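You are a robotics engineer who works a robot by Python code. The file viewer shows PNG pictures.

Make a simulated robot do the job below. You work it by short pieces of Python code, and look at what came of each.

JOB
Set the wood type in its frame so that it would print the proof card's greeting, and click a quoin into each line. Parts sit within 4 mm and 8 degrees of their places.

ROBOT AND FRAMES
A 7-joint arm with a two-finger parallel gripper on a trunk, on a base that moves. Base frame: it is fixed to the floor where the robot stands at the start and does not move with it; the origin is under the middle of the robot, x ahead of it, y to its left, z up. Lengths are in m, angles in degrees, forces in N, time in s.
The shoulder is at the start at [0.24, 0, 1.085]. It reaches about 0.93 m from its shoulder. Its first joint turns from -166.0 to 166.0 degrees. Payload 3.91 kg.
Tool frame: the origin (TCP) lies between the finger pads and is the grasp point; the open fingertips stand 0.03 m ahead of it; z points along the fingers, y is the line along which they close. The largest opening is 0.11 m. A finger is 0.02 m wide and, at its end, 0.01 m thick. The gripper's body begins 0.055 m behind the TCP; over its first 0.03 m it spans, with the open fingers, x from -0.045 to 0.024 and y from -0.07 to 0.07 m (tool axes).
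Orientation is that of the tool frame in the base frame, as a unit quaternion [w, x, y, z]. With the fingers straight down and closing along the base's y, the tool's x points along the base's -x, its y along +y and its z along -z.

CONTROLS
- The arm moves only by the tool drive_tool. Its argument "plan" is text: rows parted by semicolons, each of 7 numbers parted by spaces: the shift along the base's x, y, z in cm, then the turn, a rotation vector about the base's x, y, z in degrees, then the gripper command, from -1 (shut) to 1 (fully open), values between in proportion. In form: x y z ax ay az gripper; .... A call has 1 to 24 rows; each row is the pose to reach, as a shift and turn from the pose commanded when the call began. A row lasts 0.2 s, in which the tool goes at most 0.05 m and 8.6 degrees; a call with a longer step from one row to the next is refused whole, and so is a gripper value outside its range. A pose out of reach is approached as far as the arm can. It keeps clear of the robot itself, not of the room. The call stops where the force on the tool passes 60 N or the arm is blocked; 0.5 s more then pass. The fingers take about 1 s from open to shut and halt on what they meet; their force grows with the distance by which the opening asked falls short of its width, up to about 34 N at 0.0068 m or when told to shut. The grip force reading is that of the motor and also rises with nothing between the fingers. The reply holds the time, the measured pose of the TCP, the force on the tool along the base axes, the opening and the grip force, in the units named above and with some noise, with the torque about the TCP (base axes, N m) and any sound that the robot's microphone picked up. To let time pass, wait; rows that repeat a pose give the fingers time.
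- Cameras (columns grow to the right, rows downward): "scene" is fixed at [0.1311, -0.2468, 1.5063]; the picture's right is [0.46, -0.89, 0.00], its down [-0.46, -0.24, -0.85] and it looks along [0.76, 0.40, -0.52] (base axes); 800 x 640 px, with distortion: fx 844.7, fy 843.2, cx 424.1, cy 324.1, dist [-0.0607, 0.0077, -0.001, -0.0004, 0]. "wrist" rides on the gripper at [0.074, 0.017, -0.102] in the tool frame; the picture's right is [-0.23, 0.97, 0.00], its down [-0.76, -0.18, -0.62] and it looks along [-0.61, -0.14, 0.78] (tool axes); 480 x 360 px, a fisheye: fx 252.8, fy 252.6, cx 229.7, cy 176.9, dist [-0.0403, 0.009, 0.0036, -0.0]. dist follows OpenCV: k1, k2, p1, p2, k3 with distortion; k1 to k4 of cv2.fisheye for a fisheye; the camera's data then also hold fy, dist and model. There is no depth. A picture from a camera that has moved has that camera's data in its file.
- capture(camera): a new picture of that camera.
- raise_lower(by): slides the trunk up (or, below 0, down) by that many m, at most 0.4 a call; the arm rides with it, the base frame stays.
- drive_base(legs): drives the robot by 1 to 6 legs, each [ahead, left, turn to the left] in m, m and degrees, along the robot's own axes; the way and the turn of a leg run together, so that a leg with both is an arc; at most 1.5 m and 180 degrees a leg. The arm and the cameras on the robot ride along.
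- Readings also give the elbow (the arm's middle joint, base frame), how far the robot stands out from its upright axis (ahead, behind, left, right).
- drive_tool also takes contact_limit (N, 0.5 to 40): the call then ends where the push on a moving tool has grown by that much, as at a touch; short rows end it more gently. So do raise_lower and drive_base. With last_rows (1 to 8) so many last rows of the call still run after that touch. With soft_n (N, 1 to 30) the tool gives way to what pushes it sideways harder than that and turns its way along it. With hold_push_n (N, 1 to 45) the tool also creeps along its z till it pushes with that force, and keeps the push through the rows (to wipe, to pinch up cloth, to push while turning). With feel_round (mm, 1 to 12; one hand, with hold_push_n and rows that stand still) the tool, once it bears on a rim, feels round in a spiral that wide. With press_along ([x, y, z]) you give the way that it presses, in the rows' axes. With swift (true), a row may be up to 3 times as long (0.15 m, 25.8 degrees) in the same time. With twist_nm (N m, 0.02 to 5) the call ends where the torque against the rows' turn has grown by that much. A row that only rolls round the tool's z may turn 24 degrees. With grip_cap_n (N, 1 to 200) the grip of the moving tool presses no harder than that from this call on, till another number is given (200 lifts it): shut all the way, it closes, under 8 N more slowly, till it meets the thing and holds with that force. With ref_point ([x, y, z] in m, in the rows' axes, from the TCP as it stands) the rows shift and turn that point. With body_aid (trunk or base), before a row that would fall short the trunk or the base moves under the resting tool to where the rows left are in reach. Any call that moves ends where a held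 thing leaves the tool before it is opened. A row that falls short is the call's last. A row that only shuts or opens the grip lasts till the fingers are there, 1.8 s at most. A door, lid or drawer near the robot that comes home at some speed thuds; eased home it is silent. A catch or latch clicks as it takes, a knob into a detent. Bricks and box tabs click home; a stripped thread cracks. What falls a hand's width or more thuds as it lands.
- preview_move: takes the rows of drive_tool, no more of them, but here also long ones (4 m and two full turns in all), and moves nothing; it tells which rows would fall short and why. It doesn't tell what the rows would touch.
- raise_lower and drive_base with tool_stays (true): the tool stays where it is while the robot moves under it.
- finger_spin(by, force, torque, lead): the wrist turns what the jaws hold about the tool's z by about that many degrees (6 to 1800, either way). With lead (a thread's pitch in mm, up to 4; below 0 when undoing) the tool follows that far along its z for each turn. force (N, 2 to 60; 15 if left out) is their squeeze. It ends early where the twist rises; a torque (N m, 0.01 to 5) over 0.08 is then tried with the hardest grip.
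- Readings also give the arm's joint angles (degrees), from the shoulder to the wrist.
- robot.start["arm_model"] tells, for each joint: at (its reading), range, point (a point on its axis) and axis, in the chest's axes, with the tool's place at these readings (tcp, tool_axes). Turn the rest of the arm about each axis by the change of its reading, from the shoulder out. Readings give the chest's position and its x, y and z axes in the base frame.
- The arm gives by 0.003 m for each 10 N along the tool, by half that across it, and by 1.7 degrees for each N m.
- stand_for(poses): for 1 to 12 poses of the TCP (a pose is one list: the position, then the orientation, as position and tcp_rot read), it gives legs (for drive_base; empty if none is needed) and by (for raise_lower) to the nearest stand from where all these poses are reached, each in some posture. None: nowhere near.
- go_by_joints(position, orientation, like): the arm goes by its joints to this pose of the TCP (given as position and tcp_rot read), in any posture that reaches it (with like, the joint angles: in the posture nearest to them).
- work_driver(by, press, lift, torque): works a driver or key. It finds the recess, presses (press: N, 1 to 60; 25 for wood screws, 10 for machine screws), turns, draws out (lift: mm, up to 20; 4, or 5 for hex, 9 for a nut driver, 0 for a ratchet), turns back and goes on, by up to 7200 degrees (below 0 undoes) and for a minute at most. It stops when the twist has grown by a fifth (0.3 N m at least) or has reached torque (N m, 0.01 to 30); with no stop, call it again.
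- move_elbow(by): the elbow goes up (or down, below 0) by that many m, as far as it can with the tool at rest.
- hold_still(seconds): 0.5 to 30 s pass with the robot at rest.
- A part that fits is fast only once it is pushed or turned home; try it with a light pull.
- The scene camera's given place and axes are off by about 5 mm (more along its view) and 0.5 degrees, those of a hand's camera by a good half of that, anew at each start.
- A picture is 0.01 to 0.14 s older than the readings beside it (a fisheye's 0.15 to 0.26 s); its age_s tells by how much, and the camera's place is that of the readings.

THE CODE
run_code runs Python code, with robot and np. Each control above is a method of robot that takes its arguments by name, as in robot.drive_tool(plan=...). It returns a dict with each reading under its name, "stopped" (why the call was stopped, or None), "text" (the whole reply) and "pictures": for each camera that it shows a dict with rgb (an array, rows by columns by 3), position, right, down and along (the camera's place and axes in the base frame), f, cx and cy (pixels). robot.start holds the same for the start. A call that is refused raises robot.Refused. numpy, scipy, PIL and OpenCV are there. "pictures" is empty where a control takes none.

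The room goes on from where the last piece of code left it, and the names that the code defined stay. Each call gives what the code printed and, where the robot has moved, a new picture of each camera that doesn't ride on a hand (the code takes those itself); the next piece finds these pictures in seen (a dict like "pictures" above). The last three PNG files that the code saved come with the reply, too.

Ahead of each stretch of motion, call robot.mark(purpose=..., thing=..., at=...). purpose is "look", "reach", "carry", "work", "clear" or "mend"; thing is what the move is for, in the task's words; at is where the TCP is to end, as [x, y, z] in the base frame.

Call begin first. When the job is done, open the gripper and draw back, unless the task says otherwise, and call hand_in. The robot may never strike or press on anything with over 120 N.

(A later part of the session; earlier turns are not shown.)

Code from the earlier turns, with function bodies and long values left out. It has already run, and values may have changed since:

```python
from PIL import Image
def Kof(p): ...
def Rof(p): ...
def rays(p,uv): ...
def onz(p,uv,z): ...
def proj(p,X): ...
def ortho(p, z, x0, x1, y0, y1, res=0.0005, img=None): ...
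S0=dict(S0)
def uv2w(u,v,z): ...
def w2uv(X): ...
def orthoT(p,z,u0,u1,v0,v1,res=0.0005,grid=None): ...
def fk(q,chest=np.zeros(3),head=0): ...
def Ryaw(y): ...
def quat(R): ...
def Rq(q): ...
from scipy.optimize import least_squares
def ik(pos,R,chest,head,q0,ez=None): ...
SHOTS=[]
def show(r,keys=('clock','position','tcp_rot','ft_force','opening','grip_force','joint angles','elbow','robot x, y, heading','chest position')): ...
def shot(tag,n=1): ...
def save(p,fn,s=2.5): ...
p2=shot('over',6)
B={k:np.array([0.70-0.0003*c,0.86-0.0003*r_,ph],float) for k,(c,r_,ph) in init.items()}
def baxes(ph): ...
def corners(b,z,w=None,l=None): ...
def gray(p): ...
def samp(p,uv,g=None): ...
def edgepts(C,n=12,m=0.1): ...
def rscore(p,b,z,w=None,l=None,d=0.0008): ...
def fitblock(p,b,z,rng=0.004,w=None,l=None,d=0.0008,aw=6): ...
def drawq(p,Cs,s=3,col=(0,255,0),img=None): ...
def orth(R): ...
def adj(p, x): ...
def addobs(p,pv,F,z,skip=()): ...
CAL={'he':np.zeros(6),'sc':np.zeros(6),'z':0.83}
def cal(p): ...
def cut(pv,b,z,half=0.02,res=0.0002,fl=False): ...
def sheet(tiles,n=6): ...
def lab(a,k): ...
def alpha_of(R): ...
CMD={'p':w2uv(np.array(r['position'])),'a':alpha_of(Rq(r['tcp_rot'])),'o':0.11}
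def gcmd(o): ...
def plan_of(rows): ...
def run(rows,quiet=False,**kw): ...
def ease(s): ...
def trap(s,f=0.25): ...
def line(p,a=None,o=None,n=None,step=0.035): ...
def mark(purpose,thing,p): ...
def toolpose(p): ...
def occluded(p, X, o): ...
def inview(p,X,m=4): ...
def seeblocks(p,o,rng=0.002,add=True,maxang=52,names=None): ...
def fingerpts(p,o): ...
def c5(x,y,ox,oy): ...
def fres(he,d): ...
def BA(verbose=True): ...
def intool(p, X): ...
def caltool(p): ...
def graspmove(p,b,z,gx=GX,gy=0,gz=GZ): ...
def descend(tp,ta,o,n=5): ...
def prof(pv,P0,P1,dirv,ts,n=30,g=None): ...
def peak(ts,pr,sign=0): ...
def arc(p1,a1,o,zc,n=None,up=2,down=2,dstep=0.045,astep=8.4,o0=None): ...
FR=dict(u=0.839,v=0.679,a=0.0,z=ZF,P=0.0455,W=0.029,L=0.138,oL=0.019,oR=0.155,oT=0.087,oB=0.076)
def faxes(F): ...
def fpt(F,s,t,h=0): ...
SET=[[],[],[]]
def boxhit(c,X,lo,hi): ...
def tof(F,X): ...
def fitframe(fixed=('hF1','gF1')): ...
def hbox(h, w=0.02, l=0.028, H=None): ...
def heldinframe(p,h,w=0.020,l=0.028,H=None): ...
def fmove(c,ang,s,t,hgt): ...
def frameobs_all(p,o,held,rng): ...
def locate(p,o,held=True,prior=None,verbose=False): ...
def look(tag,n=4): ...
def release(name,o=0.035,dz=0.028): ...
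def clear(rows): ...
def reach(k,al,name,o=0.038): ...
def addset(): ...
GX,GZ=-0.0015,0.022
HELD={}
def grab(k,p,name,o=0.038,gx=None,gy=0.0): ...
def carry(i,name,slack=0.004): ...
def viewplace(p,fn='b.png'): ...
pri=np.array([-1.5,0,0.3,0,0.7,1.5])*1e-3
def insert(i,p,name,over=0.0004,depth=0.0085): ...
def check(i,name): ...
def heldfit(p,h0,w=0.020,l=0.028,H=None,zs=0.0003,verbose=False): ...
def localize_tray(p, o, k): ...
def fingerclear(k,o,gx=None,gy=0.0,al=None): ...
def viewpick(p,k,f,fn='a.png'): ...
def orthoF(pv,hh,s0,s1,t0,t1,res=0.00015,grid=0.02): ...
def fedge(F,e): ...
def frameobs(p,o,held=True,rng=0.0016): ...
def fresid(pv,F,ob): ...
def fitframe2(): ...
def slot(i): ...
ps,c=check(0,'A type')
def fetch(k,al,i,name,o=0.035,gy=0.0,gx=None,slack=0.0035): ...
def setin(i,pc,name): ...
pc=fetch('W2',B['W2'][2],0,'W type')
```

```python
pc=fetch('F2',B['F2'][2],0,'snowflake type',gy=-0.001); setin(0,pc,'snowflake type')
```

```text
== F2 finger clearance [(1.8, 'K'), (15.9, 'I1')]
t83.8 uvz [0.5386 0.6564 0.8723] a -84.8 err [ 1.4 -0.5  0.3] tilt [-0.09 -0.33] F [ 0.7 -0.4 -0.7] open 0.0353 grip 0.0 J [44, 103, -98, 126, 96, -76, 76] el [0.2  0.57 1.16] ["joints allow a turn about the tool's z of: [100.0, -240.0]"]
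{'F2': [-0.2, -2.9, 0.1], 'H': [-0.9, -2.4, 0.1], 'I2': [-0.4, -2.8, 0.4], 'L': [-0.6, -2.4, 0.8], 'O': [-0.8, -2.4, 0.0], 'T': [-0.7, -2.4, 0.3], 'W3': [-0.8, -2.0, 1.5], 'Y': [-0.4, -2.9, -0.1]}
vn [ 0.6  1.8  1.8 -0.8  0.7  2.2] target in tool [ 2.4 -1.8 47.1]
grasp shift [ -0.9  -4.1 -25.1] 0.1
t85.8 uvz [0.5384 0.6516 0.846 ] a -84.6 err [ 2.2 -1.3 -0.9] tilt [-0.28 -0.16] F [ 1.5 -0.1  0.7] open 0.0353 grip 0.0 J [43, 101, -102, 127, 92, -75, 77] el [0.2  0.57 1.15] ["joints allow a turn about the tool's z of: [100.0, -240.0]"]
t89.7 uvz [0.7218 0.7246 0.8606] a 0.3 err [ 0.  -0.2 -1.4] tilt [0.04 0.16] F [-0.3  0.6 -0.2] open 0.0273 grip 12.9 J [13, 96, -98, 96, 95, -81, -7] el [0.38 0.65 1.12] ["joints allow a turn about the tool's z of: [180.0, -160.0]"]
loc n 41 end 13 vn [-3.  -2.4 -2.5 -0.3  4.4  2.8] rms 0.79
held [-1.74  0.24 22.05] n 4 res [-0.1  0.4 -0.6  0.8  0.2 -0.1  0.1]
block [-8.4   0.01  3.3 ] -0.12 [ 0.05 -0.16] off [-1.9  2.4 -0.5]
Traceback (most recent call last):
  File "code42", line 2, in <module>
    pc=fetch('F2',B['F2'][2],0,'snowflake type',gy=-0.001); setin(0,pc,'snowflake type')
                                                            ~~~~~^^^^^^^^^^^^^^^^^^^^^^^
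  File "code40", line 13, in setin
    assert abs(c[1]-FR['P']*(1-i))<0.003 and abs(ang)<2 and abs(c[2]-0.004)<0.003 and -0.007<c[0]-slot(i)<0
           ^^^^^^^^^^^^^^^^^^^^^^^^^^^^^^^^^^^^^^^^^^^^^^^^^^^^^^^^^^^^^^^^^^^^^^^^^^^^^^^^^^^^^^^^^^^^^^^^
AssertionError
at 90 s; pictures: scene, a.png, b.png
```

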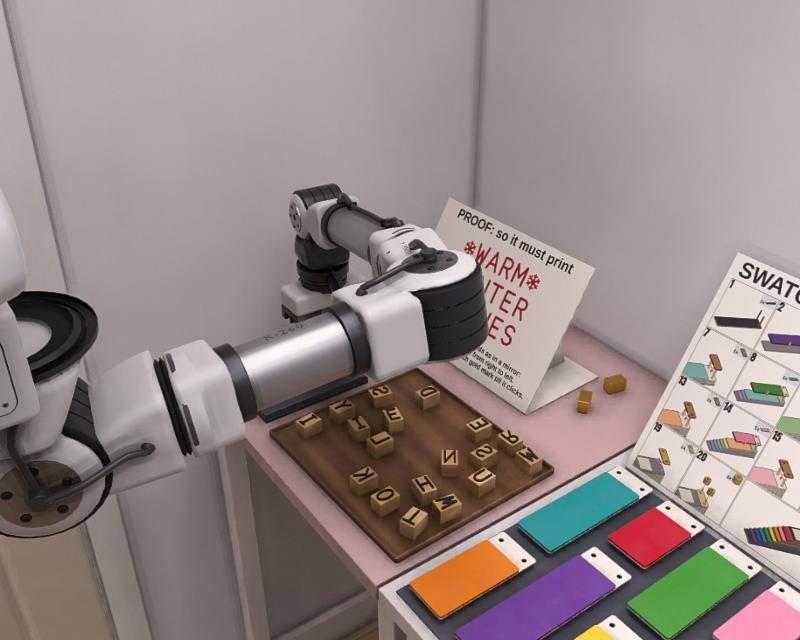

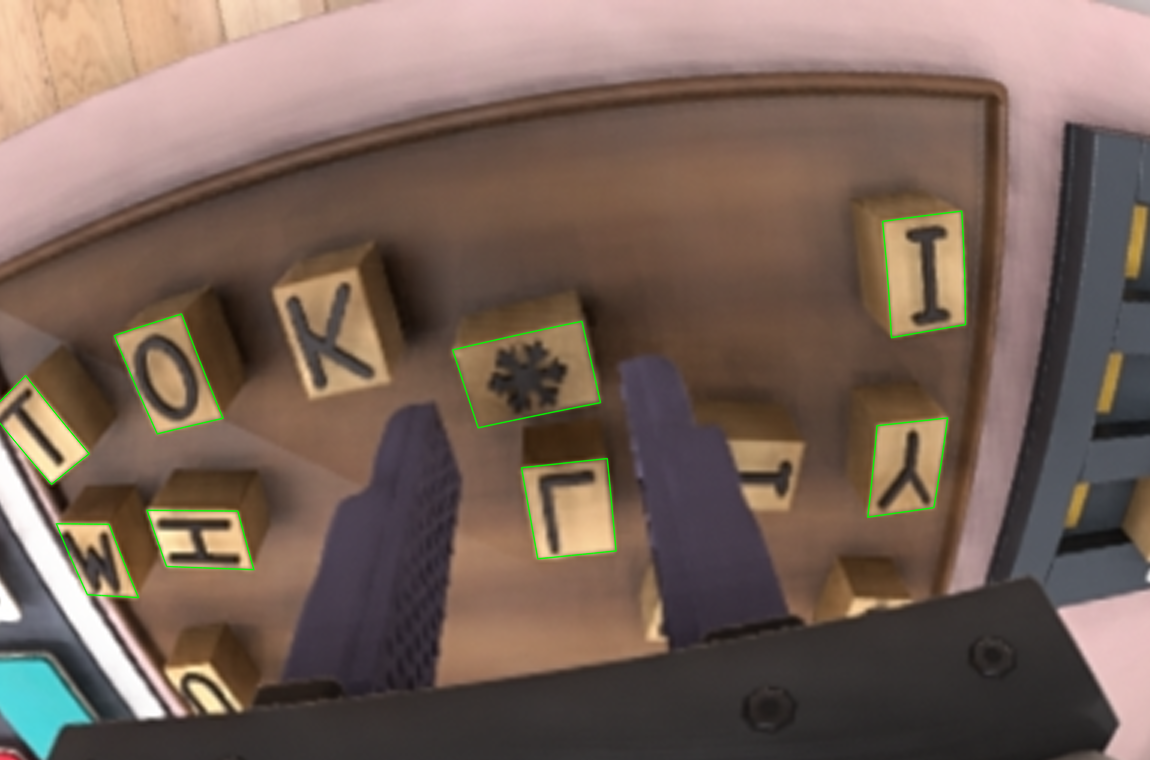

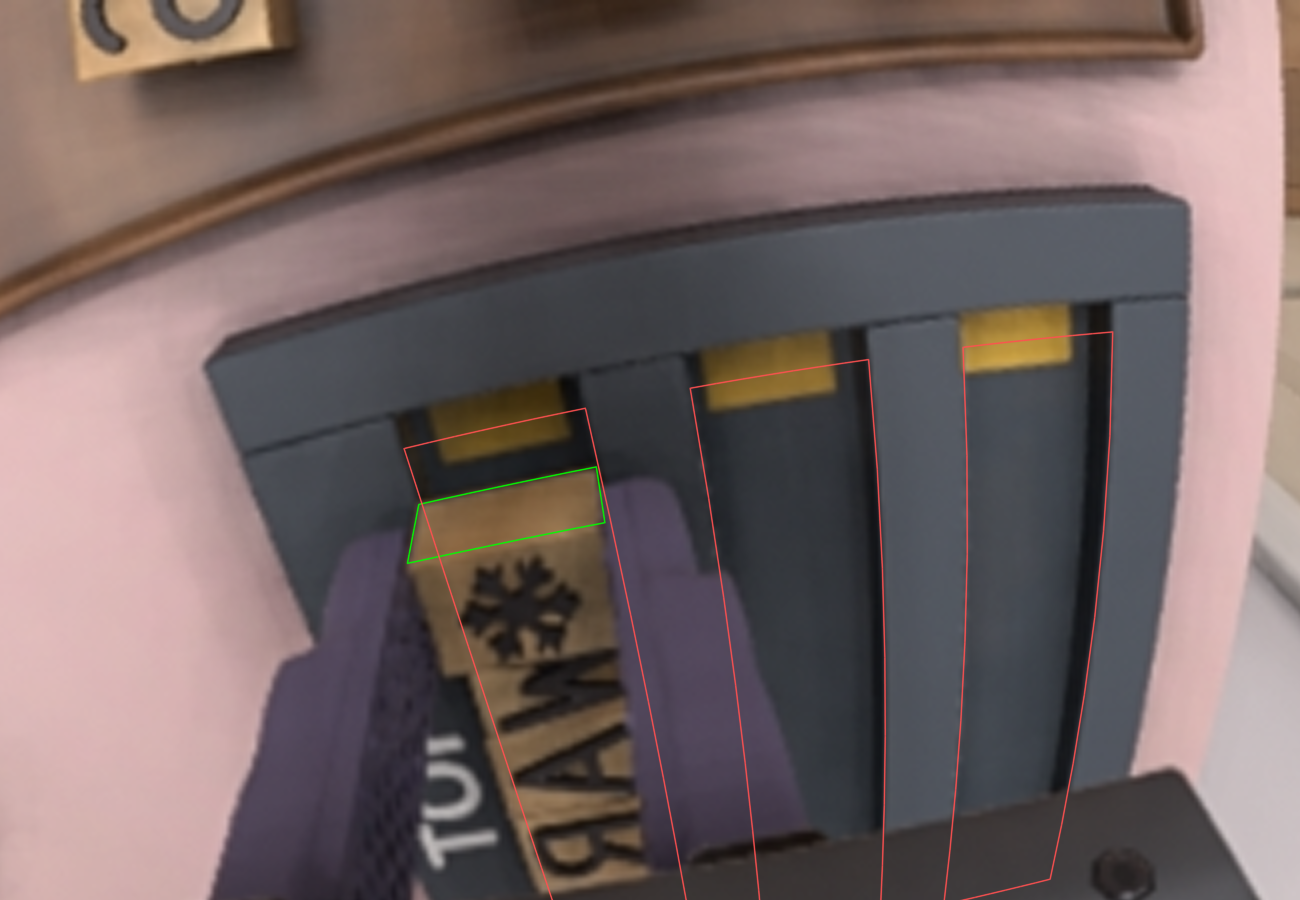

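```python
FR['oR']=FR['L']+0.018
locate(pc,0.028,True,pri,True)
def redo(p,nset):
    k=[list(s) for s in SET]; SET[0][:]=SET[0][:nset]; ob=frameobs(p,0.028,True,0.002); SET[0][:]=k[0]; return ob
tags={'iF1d':0,'dF1':0,'sF1':0,'cM':1,'sM':1,'cR2':2,'sR2':2,'cA':3,'sA':3,'cW2':4,'cF2':5}
FOBS=[(p,redo(p,tags[p['tag']])) for p in SHOTS if p['tag'] in tags]
def fitframe2():
    keys=['P','W','L','oL','oT','oB','G','oR','D']; x0=np.array([FR[k] for k in keys]); n=len(FOBS); m=9
    def res(x):
        F=dict(FR,**dict(zip(keys,x0+x[:m]*1e-3))); out=[x[:m]/2]
        for i,(p,ob) in enumerate(FOBS):
            dv=x[m+6*i:m+6+6*i]; out+=[fresid(adj(p,CAL['he']+dv*1e-3),F,ob)/0.25,(dv-pri*1e3)/np.array([1.]*3+[2.5]*3)]
        return np.concatenate(out)
    s=least_squares(res,np.r_[np.zeros(m),np.ravel([p['vn']*1e3 for p,_ in FOBS])],loss='soft_l1')
    FR.update(dict(zip(keys,x0+s.x[:m]*1e-3)))
    for i,(p,ob) in enumerate(FOBS): p['vn']=s.x[m+6*i:m+6+6*i]*1e-3
    print({k:round(float(v),5) for k,v in FR.items()},np.sqrt(np.mean(s.fun**2)).round(2))
fitframe2()
for p_,ob in FOBS[5:]:
    rs=fresid(cal(p_),FR,ob); print(p_['tag'],(p_['vn']*1e3).round(1),[(o_[0][1],round(float(x_/o_[2]*1e3),1)) for o_,x_ in zip(ob,rs) if fedge(FR,o_[0])[0]==0])
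c,ang,tl=heldinframe(pc,HELD['h']); print(((c-[slot(0),FR['P'],0])*1e3).round(2),ang,slot(0))
CAL['off']=w2uv(caltool(pc)[0])-CMD['p']; print(CAL['off']); viewplace(pc)
Image.fromarray(orthoF(cal(pc),0.0098,-0.15,0.0,0.02,0.07)).save('a.png')
```

```text
loc n 40 end 13 vn [-1.9  0.6 -0.  -1.4  3.7  2.9] rms 0.49
{'u': 0.83798, 'v': 0.68159, 'a': 0.25913, 'z': 0.81781, 'P': 0.04475, 'W': 0.02853, 'L': 0.13535, 'oL': 0.01804, 'oR': 0.15317, 'oT': 0.08509, 'oB': 0.07555, 'G': 0.12081, 'D': 0.01219} 0.68
cR2 [-2.   0.   0.4  0.9  2.1  1.3] [('gr', -0.0), ('gl', 0.0), ('gl', -0.2), ('gold', 0.0), ('gold', -0.0), ('gold', -0.0), ('gold', -0.0), ('gold', 0.0), ('gold', 0.1)]
sR2 [-3.   1.4  0.2 -0.9  2.5  1.4] [('gl', -0.1), ('gl', 0.0), ('gold', 0.0), ('gold', -0.0)]
cA [-2.2  1.1  1.4  0.8  1.9  2.9] [('gold', 0.0), ('gold', -0.1), ('gold', -0.0), ('gold', -0.0), ('gold', 0.1), ('gold', 0.0)]
sA [-2.4  1.9  0.8  1.   2.5  2.5] [('gold', 0.0), ('gold', -0.1), ('gold', -0.0), ('gold', -0.0), ('gold', 0.1), ('gold', 0.0)]
cW2 [-1.1  0.7  1.3 -0.1  2.5  1.6] [('gold', -0.0), ('gold', -0.1), ('gold', -0.0), ('gold', -0.1), ('gold', 0.1), ('gold', 0.1)]
cF2 [-1.9  0.6 -0.2 -1.3  3.5  2.8] [('oR', 0.2), ('oR', -0.0), ('oR', -0.0), ('oR', -0.0), ('oR', -0.1), ('oR', -0.1), ('oR', -0.1), ('oR', -0.1), ('oR', -0.1), ('oR', 0.0), ('oR', 0.1), ('oR', 0.1), ('oR', 0.1)]
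[-4.38  0.01  3.53] -0.1512371881475184 -0.10815000000000001
[ 0.00204476  0.00232712 -0.00027068]
at 90 s; pictures: b.png, a.png
```

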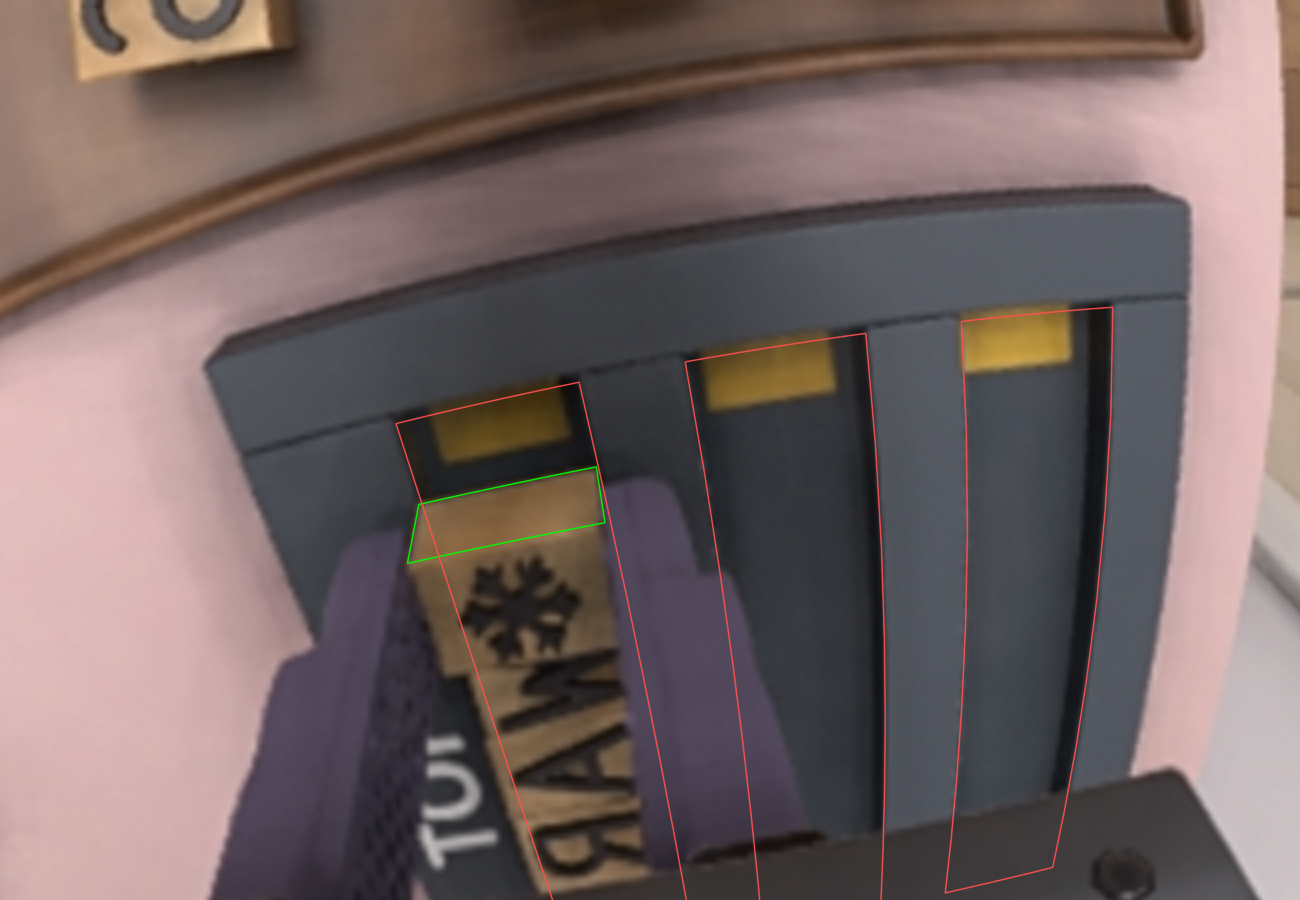

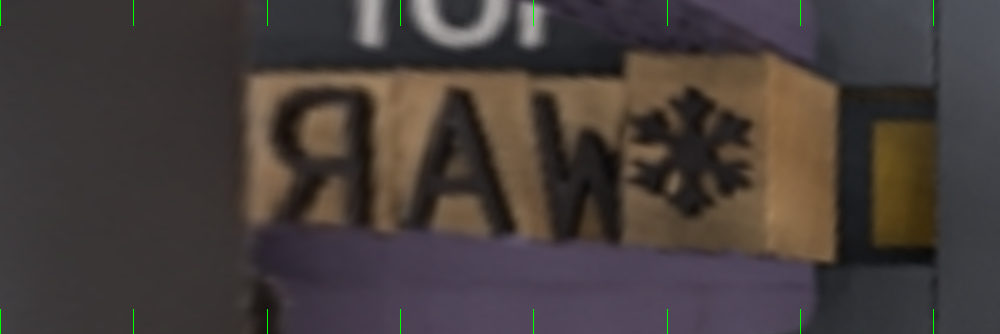

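```python
FR['D']=0.0087; FR['oR']=0.1521; FR['G']=0.1207
locate(pc,0.028,True,pri,True); CAL['off']=w2uv(caltool(pc)[0])-CMD['p']
pv=cal(pc); eu,ev=faxes(FR); ts=np.arange(-0.003,0.003,0.00005)
for i in range(3):
    t=FR['P']*(1-i)
    print(i,'gold',np.round(peak(ts,prof(pv,fpt(FR,-FR['G'],t-0.007,-FR['D']),fpt(FR,-FR['G'],t+0.007,-FR['D']),eu,ts),-1)[0]*1e3,2),'right end',np.round(peak(ts,prof(pv,fpt(FR,-FR['L'],t-0.005),fpt(FR,-FR['L'],t+0.007),eu,ts,g=pv['rgb'][...,0].astype(float)-pv['rgb'][...,2]),1)[0]*1e3,2))
c,ang,tl=heldinframe(pc,HELD['h']); print(((c-[slot(0),FR['P'],0])*1e3).round(2),ang)
r,rows=insert(0,pc,'snowflake type',over=0.0,depth=0.0088)
ps,c=check(0,'snowflake type'); viewplace(ps)
Image.fromarray(orthoF(cal(ps),0.0098,-0.15,0.0,0.02,0.07)).save('a.png')
```

```text
loc n 44 end 17 vn [-1.7  0.9  0.1 -5.9  2.8  4.3] rms 1.38
0 gold -1.15 right end -0.39
1 gold -0.93 right end -0.2
2 gold -0.81 right end -0.04
[-3.33  0.08  3.74] -0.2428118570490895
t92.0 uvz [0.7243 0.7237 0.8504] a 0.8 err [-0.9 -1.   1. ] tilt [-0.08  0.35] F [-0.6  1.9  0.4] open 0.0273 grip 13.0 J [12, 95, -99, 96, 94, -81, -7] el [0.38 0.65 1.11] ["joints allow a turn about the tool's z of: [180.0, -160.0]"]
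seated [-1.54  0.13 -7.57] 0.26 F [-1.1  2.4  0.3] h [-1.7 -0.3 22.   0. ]
at 93 s; pictures: scene, b.png, a.png
```

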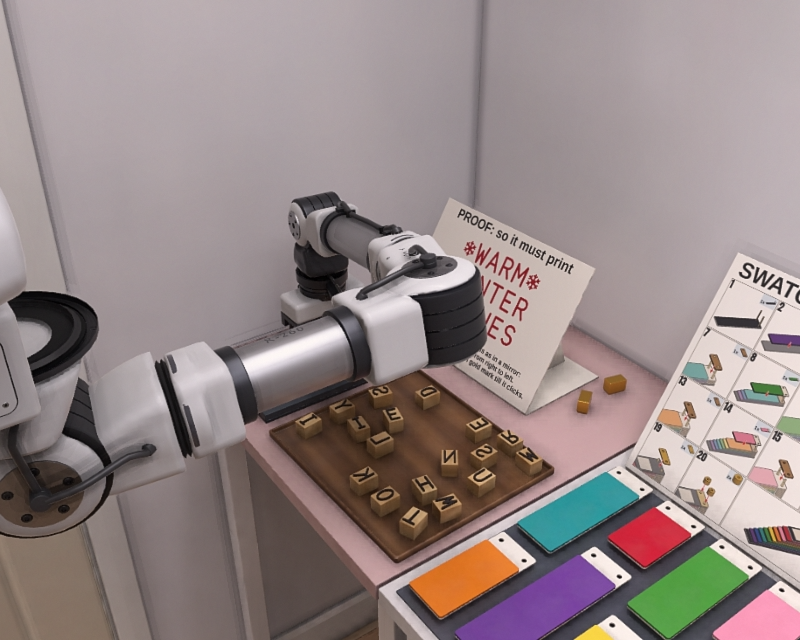

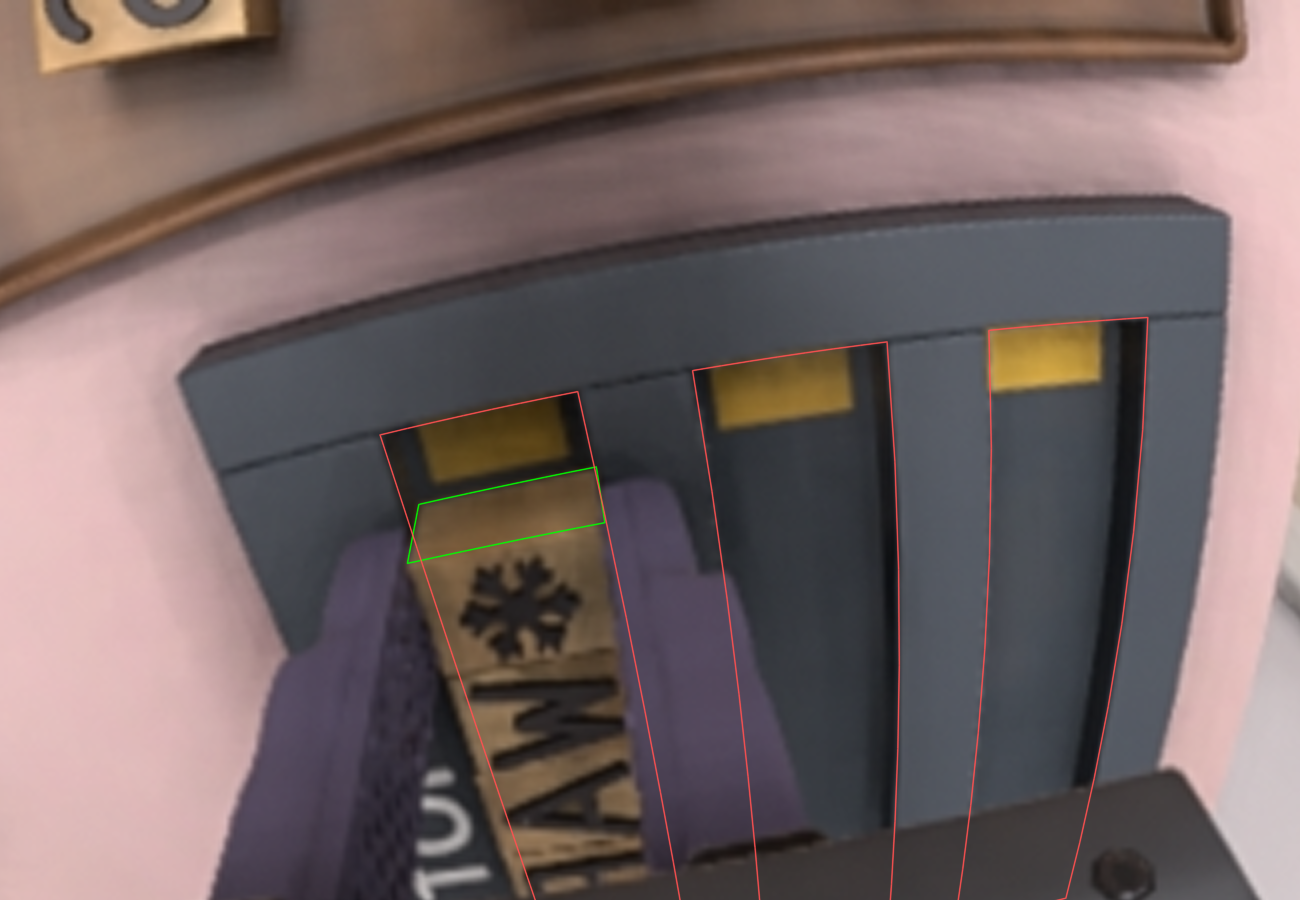

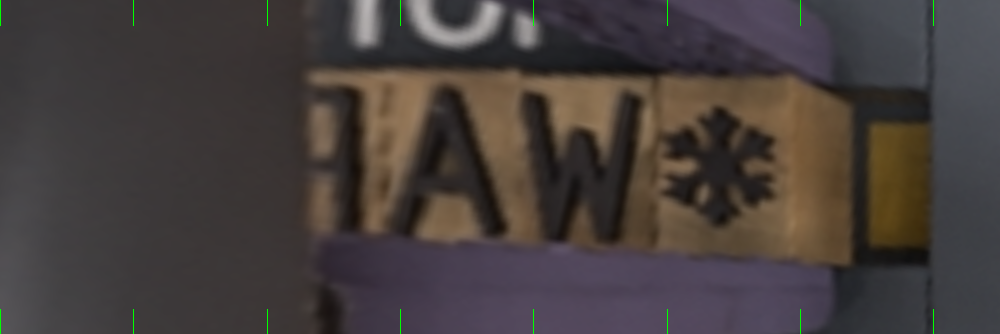

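```python
tp=CMD['p']+[0.0011,0.0004,-0.0005]
mark('carry','snowflake type',tp)
r=run([(*tp,CMD['a'],0.0)],contact_limit=4)
SET[0].append(slot(0)); release('snowflake type')
FR['G']=0.1212
pk=reach('R1',B['R1'][2],'R type',0.0315)
f=localize_tray(pk,0.0315,'R1'); viewpick(pk,'R1',f)
Image.fromarray(orthoT(cal(pk),CAL['z'],0.385,0.485,0.80,0.86,0.0001,0.01)).save('b.png')
```

```text
t93.1 uvz [0.7264 0.7251 0.8486] a 0.7 err [ 0.1 -0.  -0.3] tilt [0.04 0.16] F [0.1 1.4 0.3] open 0.0273 grip 12.3 J [12, 95, -99, 96, 94, -81, -7] el [0.38 0.65 1.11] ["joints allow a turn about the tool's z of: [180.0, -160.0]"]
t95.2 uvz [0.72   0.7228 0.8777] a 0.7 err [-0.2 -2.3  0.8] tilt [0.04 0.16] F [-0.3  0.4 -0.9] open 0.0350 grip 0.1 J [14, 97, -97, 97, 96, -82, -8] el [0.37 0.65 1.12] ["joints allow a turn about the tool's z of: [190.0, -160.0]"]
t97.4 uvz [0.4497 0.8305 0.8738] a -87.3 err [0.9 0.6 1.8] tilt [-0.09 -0.33] F [ 0.4 -0.3 -0.4] open 0.0313 grip 0.1 J [43, 99, -100, 94, 99, -80, 47] el [0.2  0.58 1.14] ["joints allow a turn about the tool's z of: [130.0, -220.0]"]
{'D': [-2.6, -0.3, 0.3], 'E1': [-2.3, -0.3, 0.4], 'S1': [-2.2, -0.0, 0.1]}
vn [ 2.  -0.1 -0.4  0.4  0.7  1.7] target in tool [ 0.9 -2.7 47.3]
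at 98 s; pictures: scene, a.png, b.png
```

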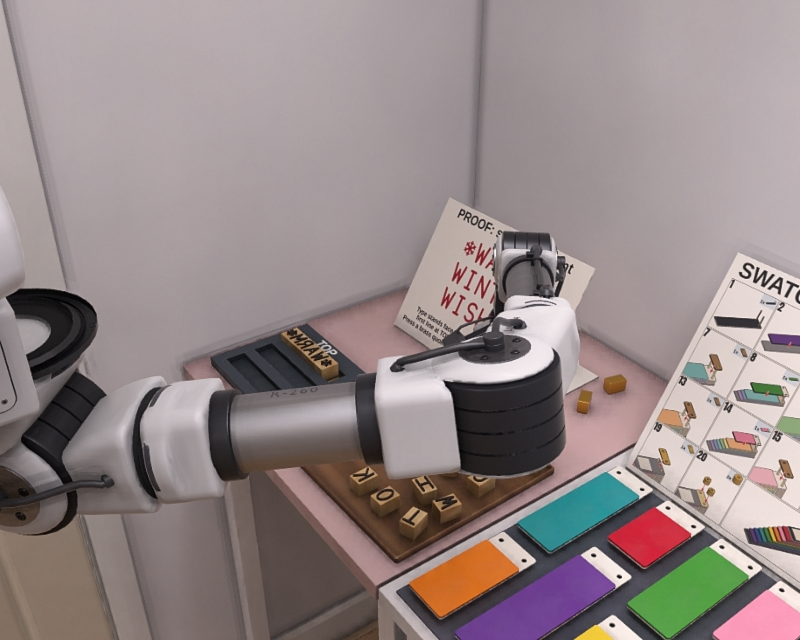

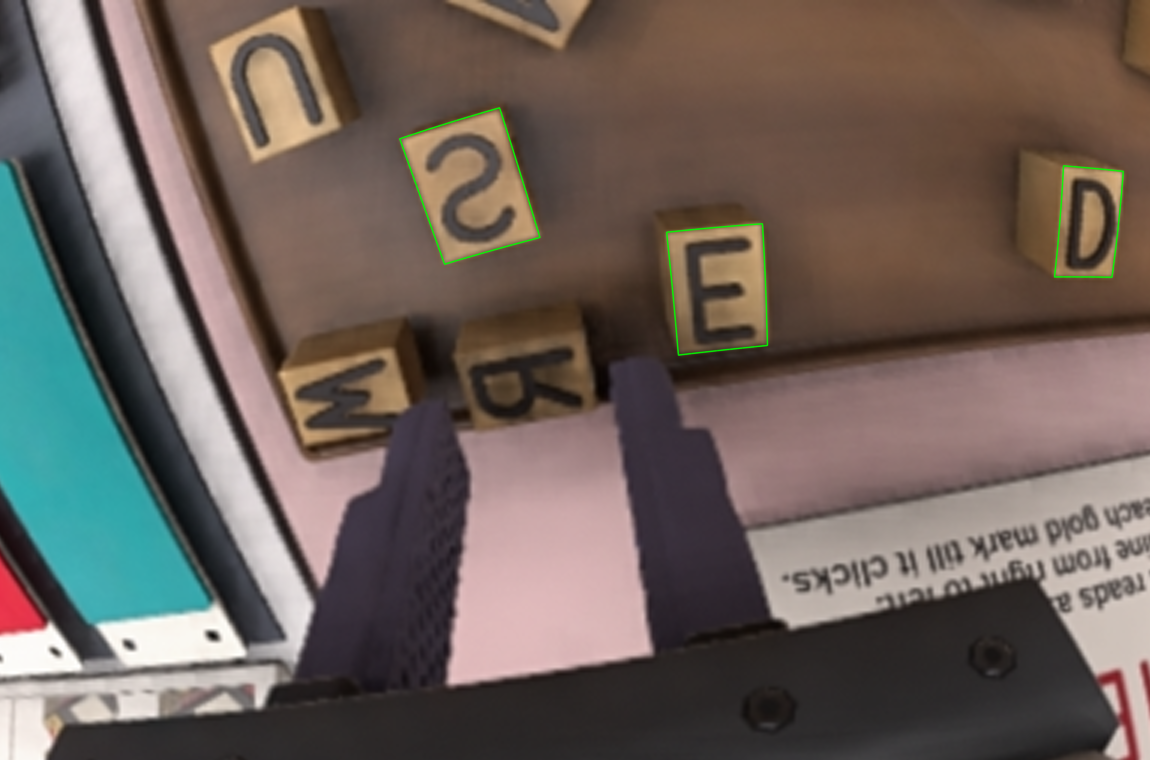

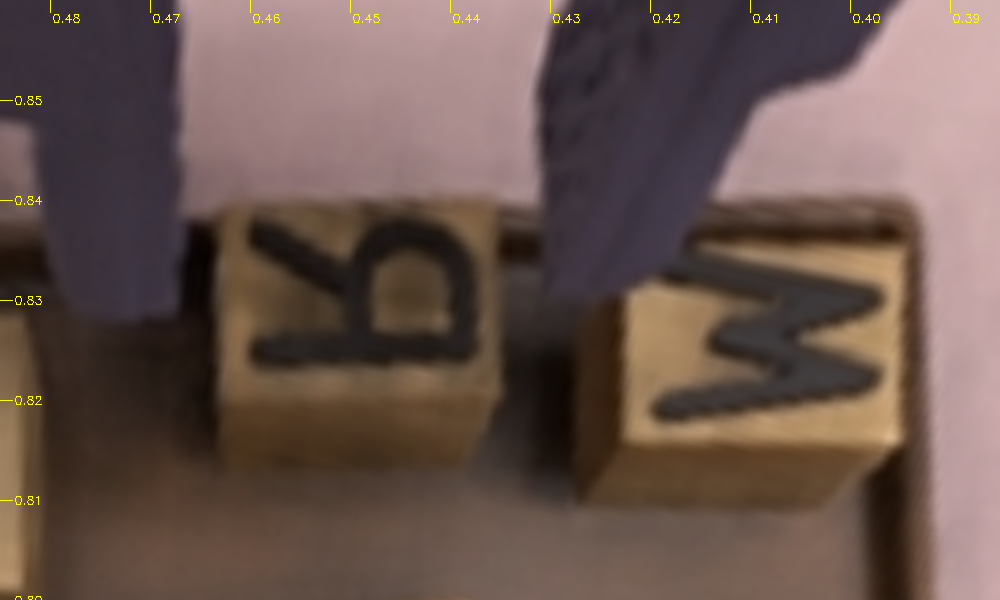

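```python
bR=np.array([0.4493,0.830,-88.4]); print(fitblock(cal(pk),bR,CAL['z'],0.0005,d=0.0005,aw=1)[0])
tp,ta=graspmove(pk,bR,CAL['z'],GX,-0.0002,0.0325)
mark('reach','R type',tp+[0,0,-0.0105])
r=run(descend(tp,ta,0.0315,3),contact_limit=3)
pk2=look('h2R1'); f=localize_tray(pk2,0.0315,'R1')
print('R in tool',(intool(pk2,uv2w(*bR[:2],CAL['z']))*1e3).round(1))
a=orthoT(cal(pk2),CAL['z'],0.385,0.485,0.80,0.86,0.0001,0.01)
Image.fromarray(a).save('b.png')
```

```text
[  0.4492976    0.83001105 -88.20960335]
t99.1 uvz [0.448  0.8279 0.8584] a -88.2 err [1.2 0.2 1.2] tilt [ 0.06 -0.25] F [-0.1 -0.4  0.2] open 0.0313 grip 0.1 J [43, 98, -101, 94, 97, -78, 48] el [0.2  0.57 1.13] ["joints allow a turn about the tool's z of: [130.0, -220.0]"]
{'D': [-2.1, 0.8, 0.7], 'E1': [-1.5, 0.5, 0.2], 'S1': [-1.2, 0.7, -0.1], 'U': [-0.9, 1.0, -0.4]}
vn [ 0.9 -0.3 -1.3  1.2  0.9 -0.1] target in tool [-2.6 -0.4 32.7]
R in tool [-2.7  0.1 32.7]
at 100 s; pictures: scene, b.png
```

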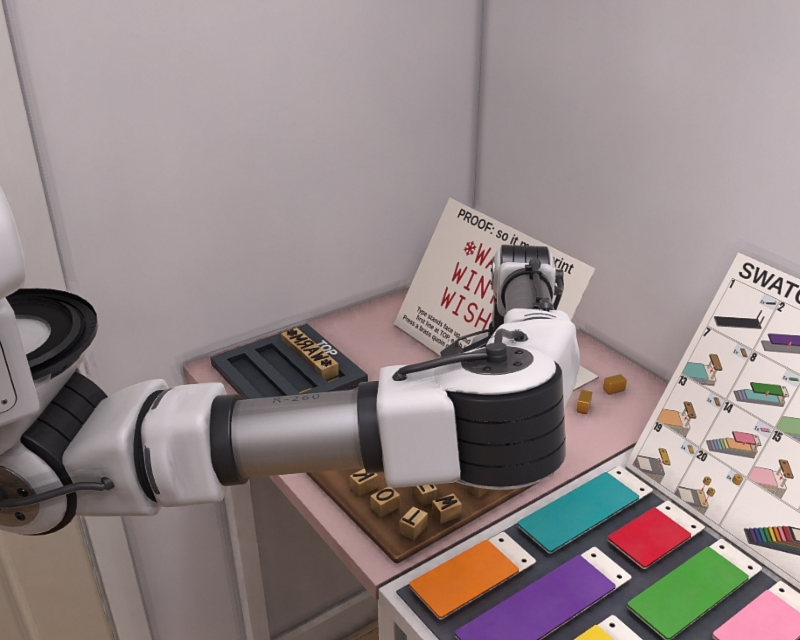

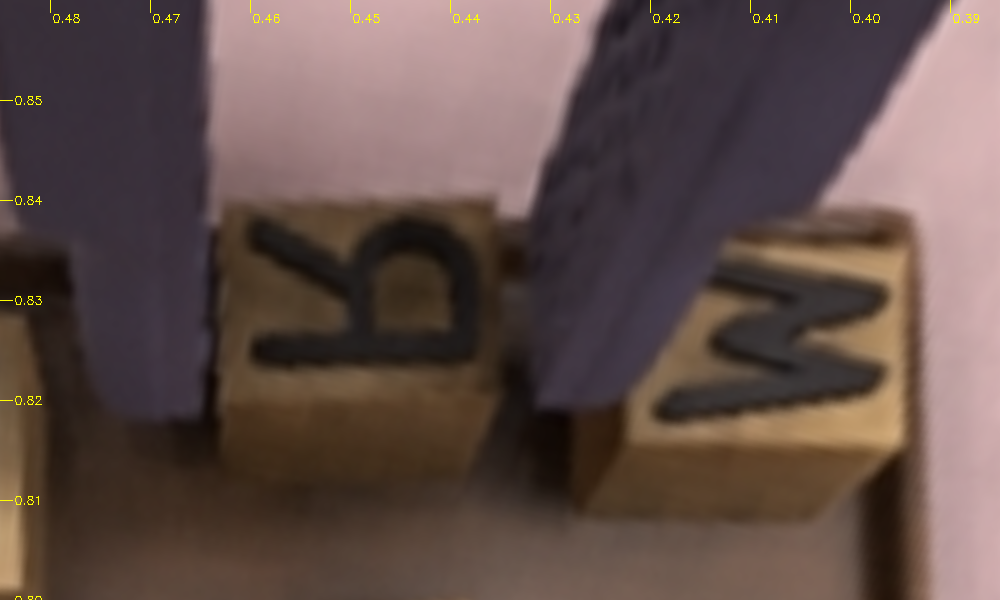

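```python
tp,ta=graspmove(pk2,bR,CAL['z'],GX,-0.001,GZ); print((tp-CMD['p'])*1e3)
z0=CMD['p'][2]
r=run([(tp[0],tp[1],z0+(tp[2]-z0)*s,ta,0.0315) for s in (0.08,0.25,0.6,1.0)],contact_limit=3)
assert not r['stopped']
HELD.update(k='R1',h=np.array([GX,0,GZ,0]))
CAL['off']=np.array([0.001,0.0018,0.0008])
pc=carry(1,'R type',0.0035); HELD['h'][1]=0.0002; viewplace(pc)
```

```text
[  1.19886714   1.08975517 -10.66996469]
t100.8 uvz [0.4479 0.828  0.8456] a -88.2 err [-0.  -0.7 -0.9] tilt [ 0.06 -0.25] F [ 0.6 -0.5 -0.1] open 0.0313 grip 0.0 J [43, 97, -102, 94, 96, -78, 49] el [0.2  0.58 1.13] ["joints allow a turn about the tool's z of: [130.0, -220.0]"]
t105.1 uvz [0.8225 0.6775 0.8625] a 0.2 err [ 0.5 -2.4  1.2] tilt [0.13 0.22] F [-0.2 -0.   0.7] open 0.0273 grip 12.0 J [-2, 94, -98, 89, 94, -82, 1] el [0.46 0.65 1.11] ["joints allow a turn about the tool's z of: [170.0, -170.0]"]
loc n 36 end 1 vn [-3.8  1.1 -0.1 -0.6 -2.1 -1.4] rms 0.6
held [-1.64  0.12 22.  ] n 4 res [-0.2  0.2  0.  -0.  -0.  -0.   0. ]
block [-3.49 -0.3   4.73] -0.13 [0.08 0.31] off [0.8 1.4 1.5]
at 106 s; pictures: scene, b.png
```

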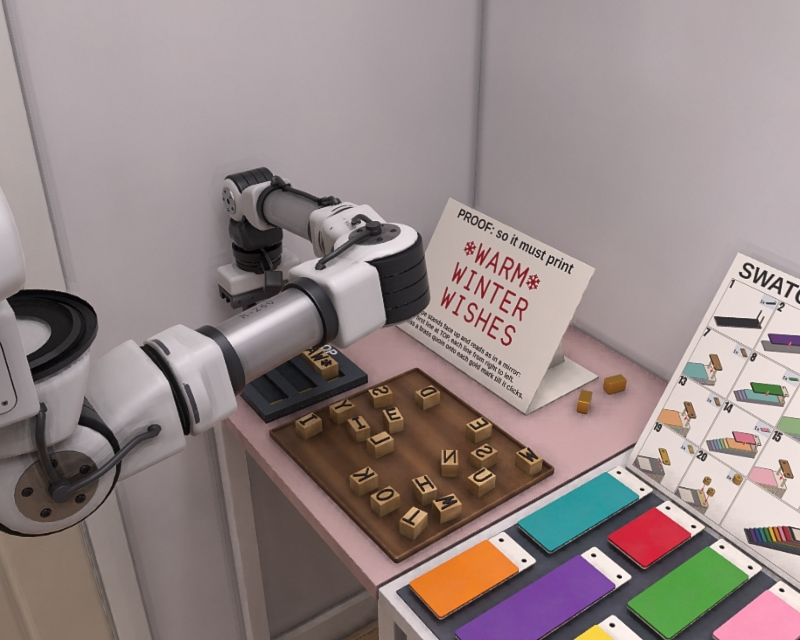

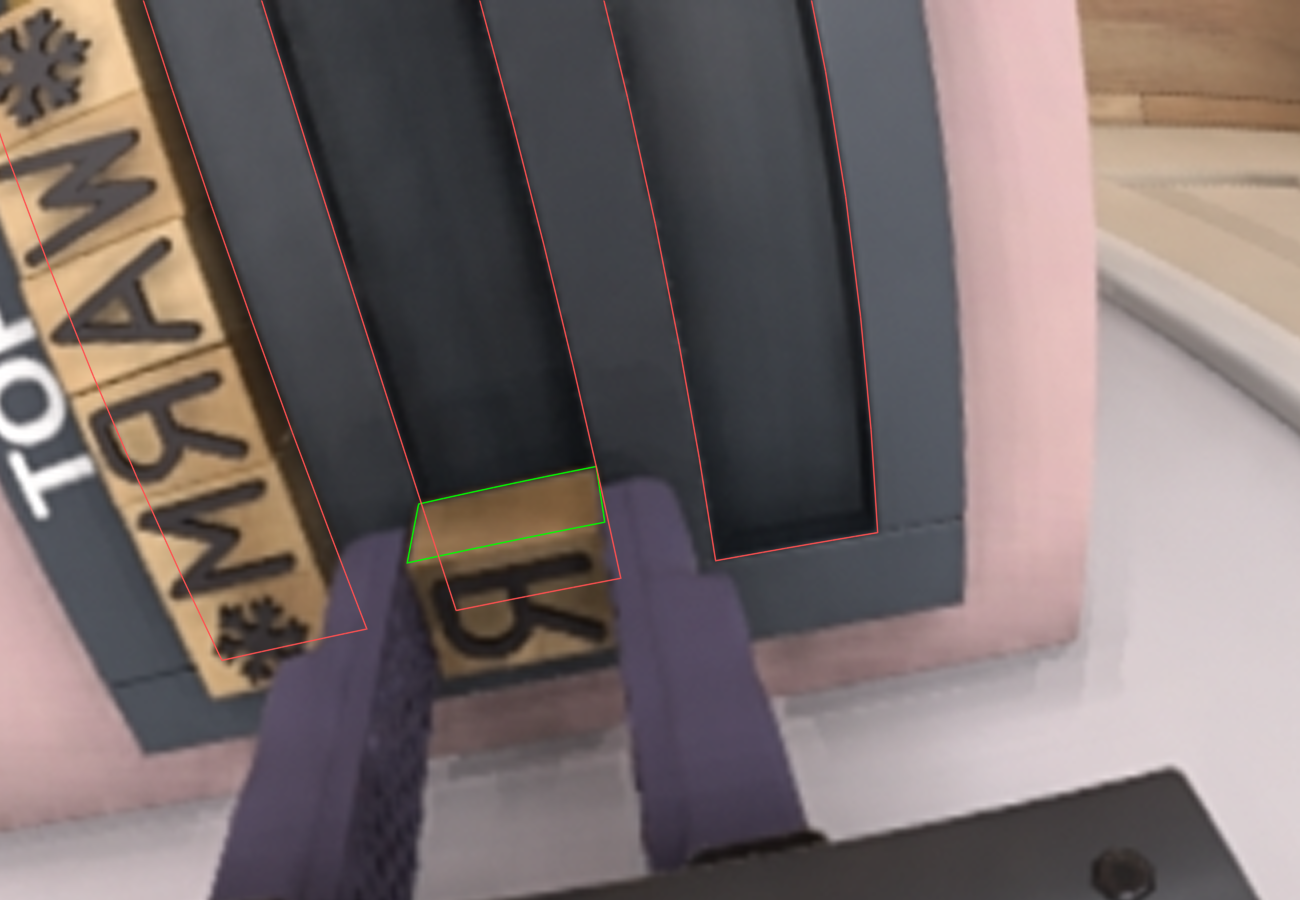

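```python
Image.fromarray(orthoF(cal(pc),0.0098,-0.14,0.02,0.02,0.07)).save('c.png')
setin(1,pc,'R type')
pc=fetch('E1',B['E1'][2],1,'E type')
```

```text
t107.5 uvz [0.8266 0.6782 0.8478] a 0.4 err [ 1.1 -2.1  0. ] tilt [-0.41  0.01] F [-0.5 -2.2  0.8] open 0.0273 grip 13.2 J [-3, 94, -99, 88, 94, -82, 0] el [0.47 0.64 1.11] ["joints allow a turn about the tool's z of: [170.0, -170.0]"]
t109.1 uvz [0.8186 0.6822 0.8761] a 0.4 err [-1.   2.   0.3] tilt [-0.32  0.07] F [-0.2  0.2 -1. ] open 0.0352 grip 0.1 J [-2, 96, -97, 89, 96, -83, 0] el [0.46 0.65 1.12] ["joints allow a turn about the tool's z of: [170.0, -170.0]"]
== E1 finger clearance [(41.3, 'S1'), (23.7, 'S1')]
t111.6 uvz [0.4927 0.8145 0.8714] a -1.0 err [ 0.  -0.5 -0.6] tilt [0.04 0.16] F [ 0.4 -0.5  0.2] open 0.0352 grip 0.0 J [40, 96, -97, 97, 96, -82, -33] el [0.21 0.59 1.12] ["joints allow a turn about the tool's z of: [210.0, -140.0]"]
{'E1': [-1.4, -0.5, 0.9], 'H': [-1.1, -0.1, -0.1], 'K': [-1.4, 0.1, 0.1], 'L': [-1.5, -0.1, 0.5], 'N': [-1.1, 0.1, 0.0], 'S1': [-1.0, -0.2, 0.4]}
vn [ 0.1  0.8  0.1 -1.6 -1.3  0.6] target in tool [ 1.7  0.2 46.2]
grasp shift [ -3.3  -0.3 -24.2] 1.0
t113.5 uvz [0.4906 0.815  0.8477] a -0.3 err [ 1.2  0.2 -0.1] tilt [0. 0.] F [-0.4 -0.6 -0.6] open 0.0352 grip 0.0 J [40, 95, -99, 97, 94, -80, -33] el [0.21 0.59 1.11] ["joints allow a turn about the tool's z of: [210.0, -130.0]"]
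t117.3 uvz [0.8033 0.6786 0.862 ] a 0.1 err [ 0.6 -1.8  1.4] tilt [0.04 0.16] F [ 0.6 -0.2  0.2] open 0.0273 grip 13.4 J [1, 95, -98, 92, 95, -82, 1] el [0.45 0.65 1.11] ["joints allow a turn about the tool's z of: [170.0, -170.0]"]
loc n 41 end 3 vn [-2.1  1.2  3.  -1.3 -3.7 -0.9] rms 0.8
held [-0.91  0.13 22.07] n 4 res [ 0.2  0.2 -0.8  1.1  0.2  0.1  0. ]
block [-3.56  1.46  3.7 ] -0.29 [0.03 0.19] off [1.3 2.9 1.3]
at 118 s; pictures: scene, c.png, a.png, b.png
```

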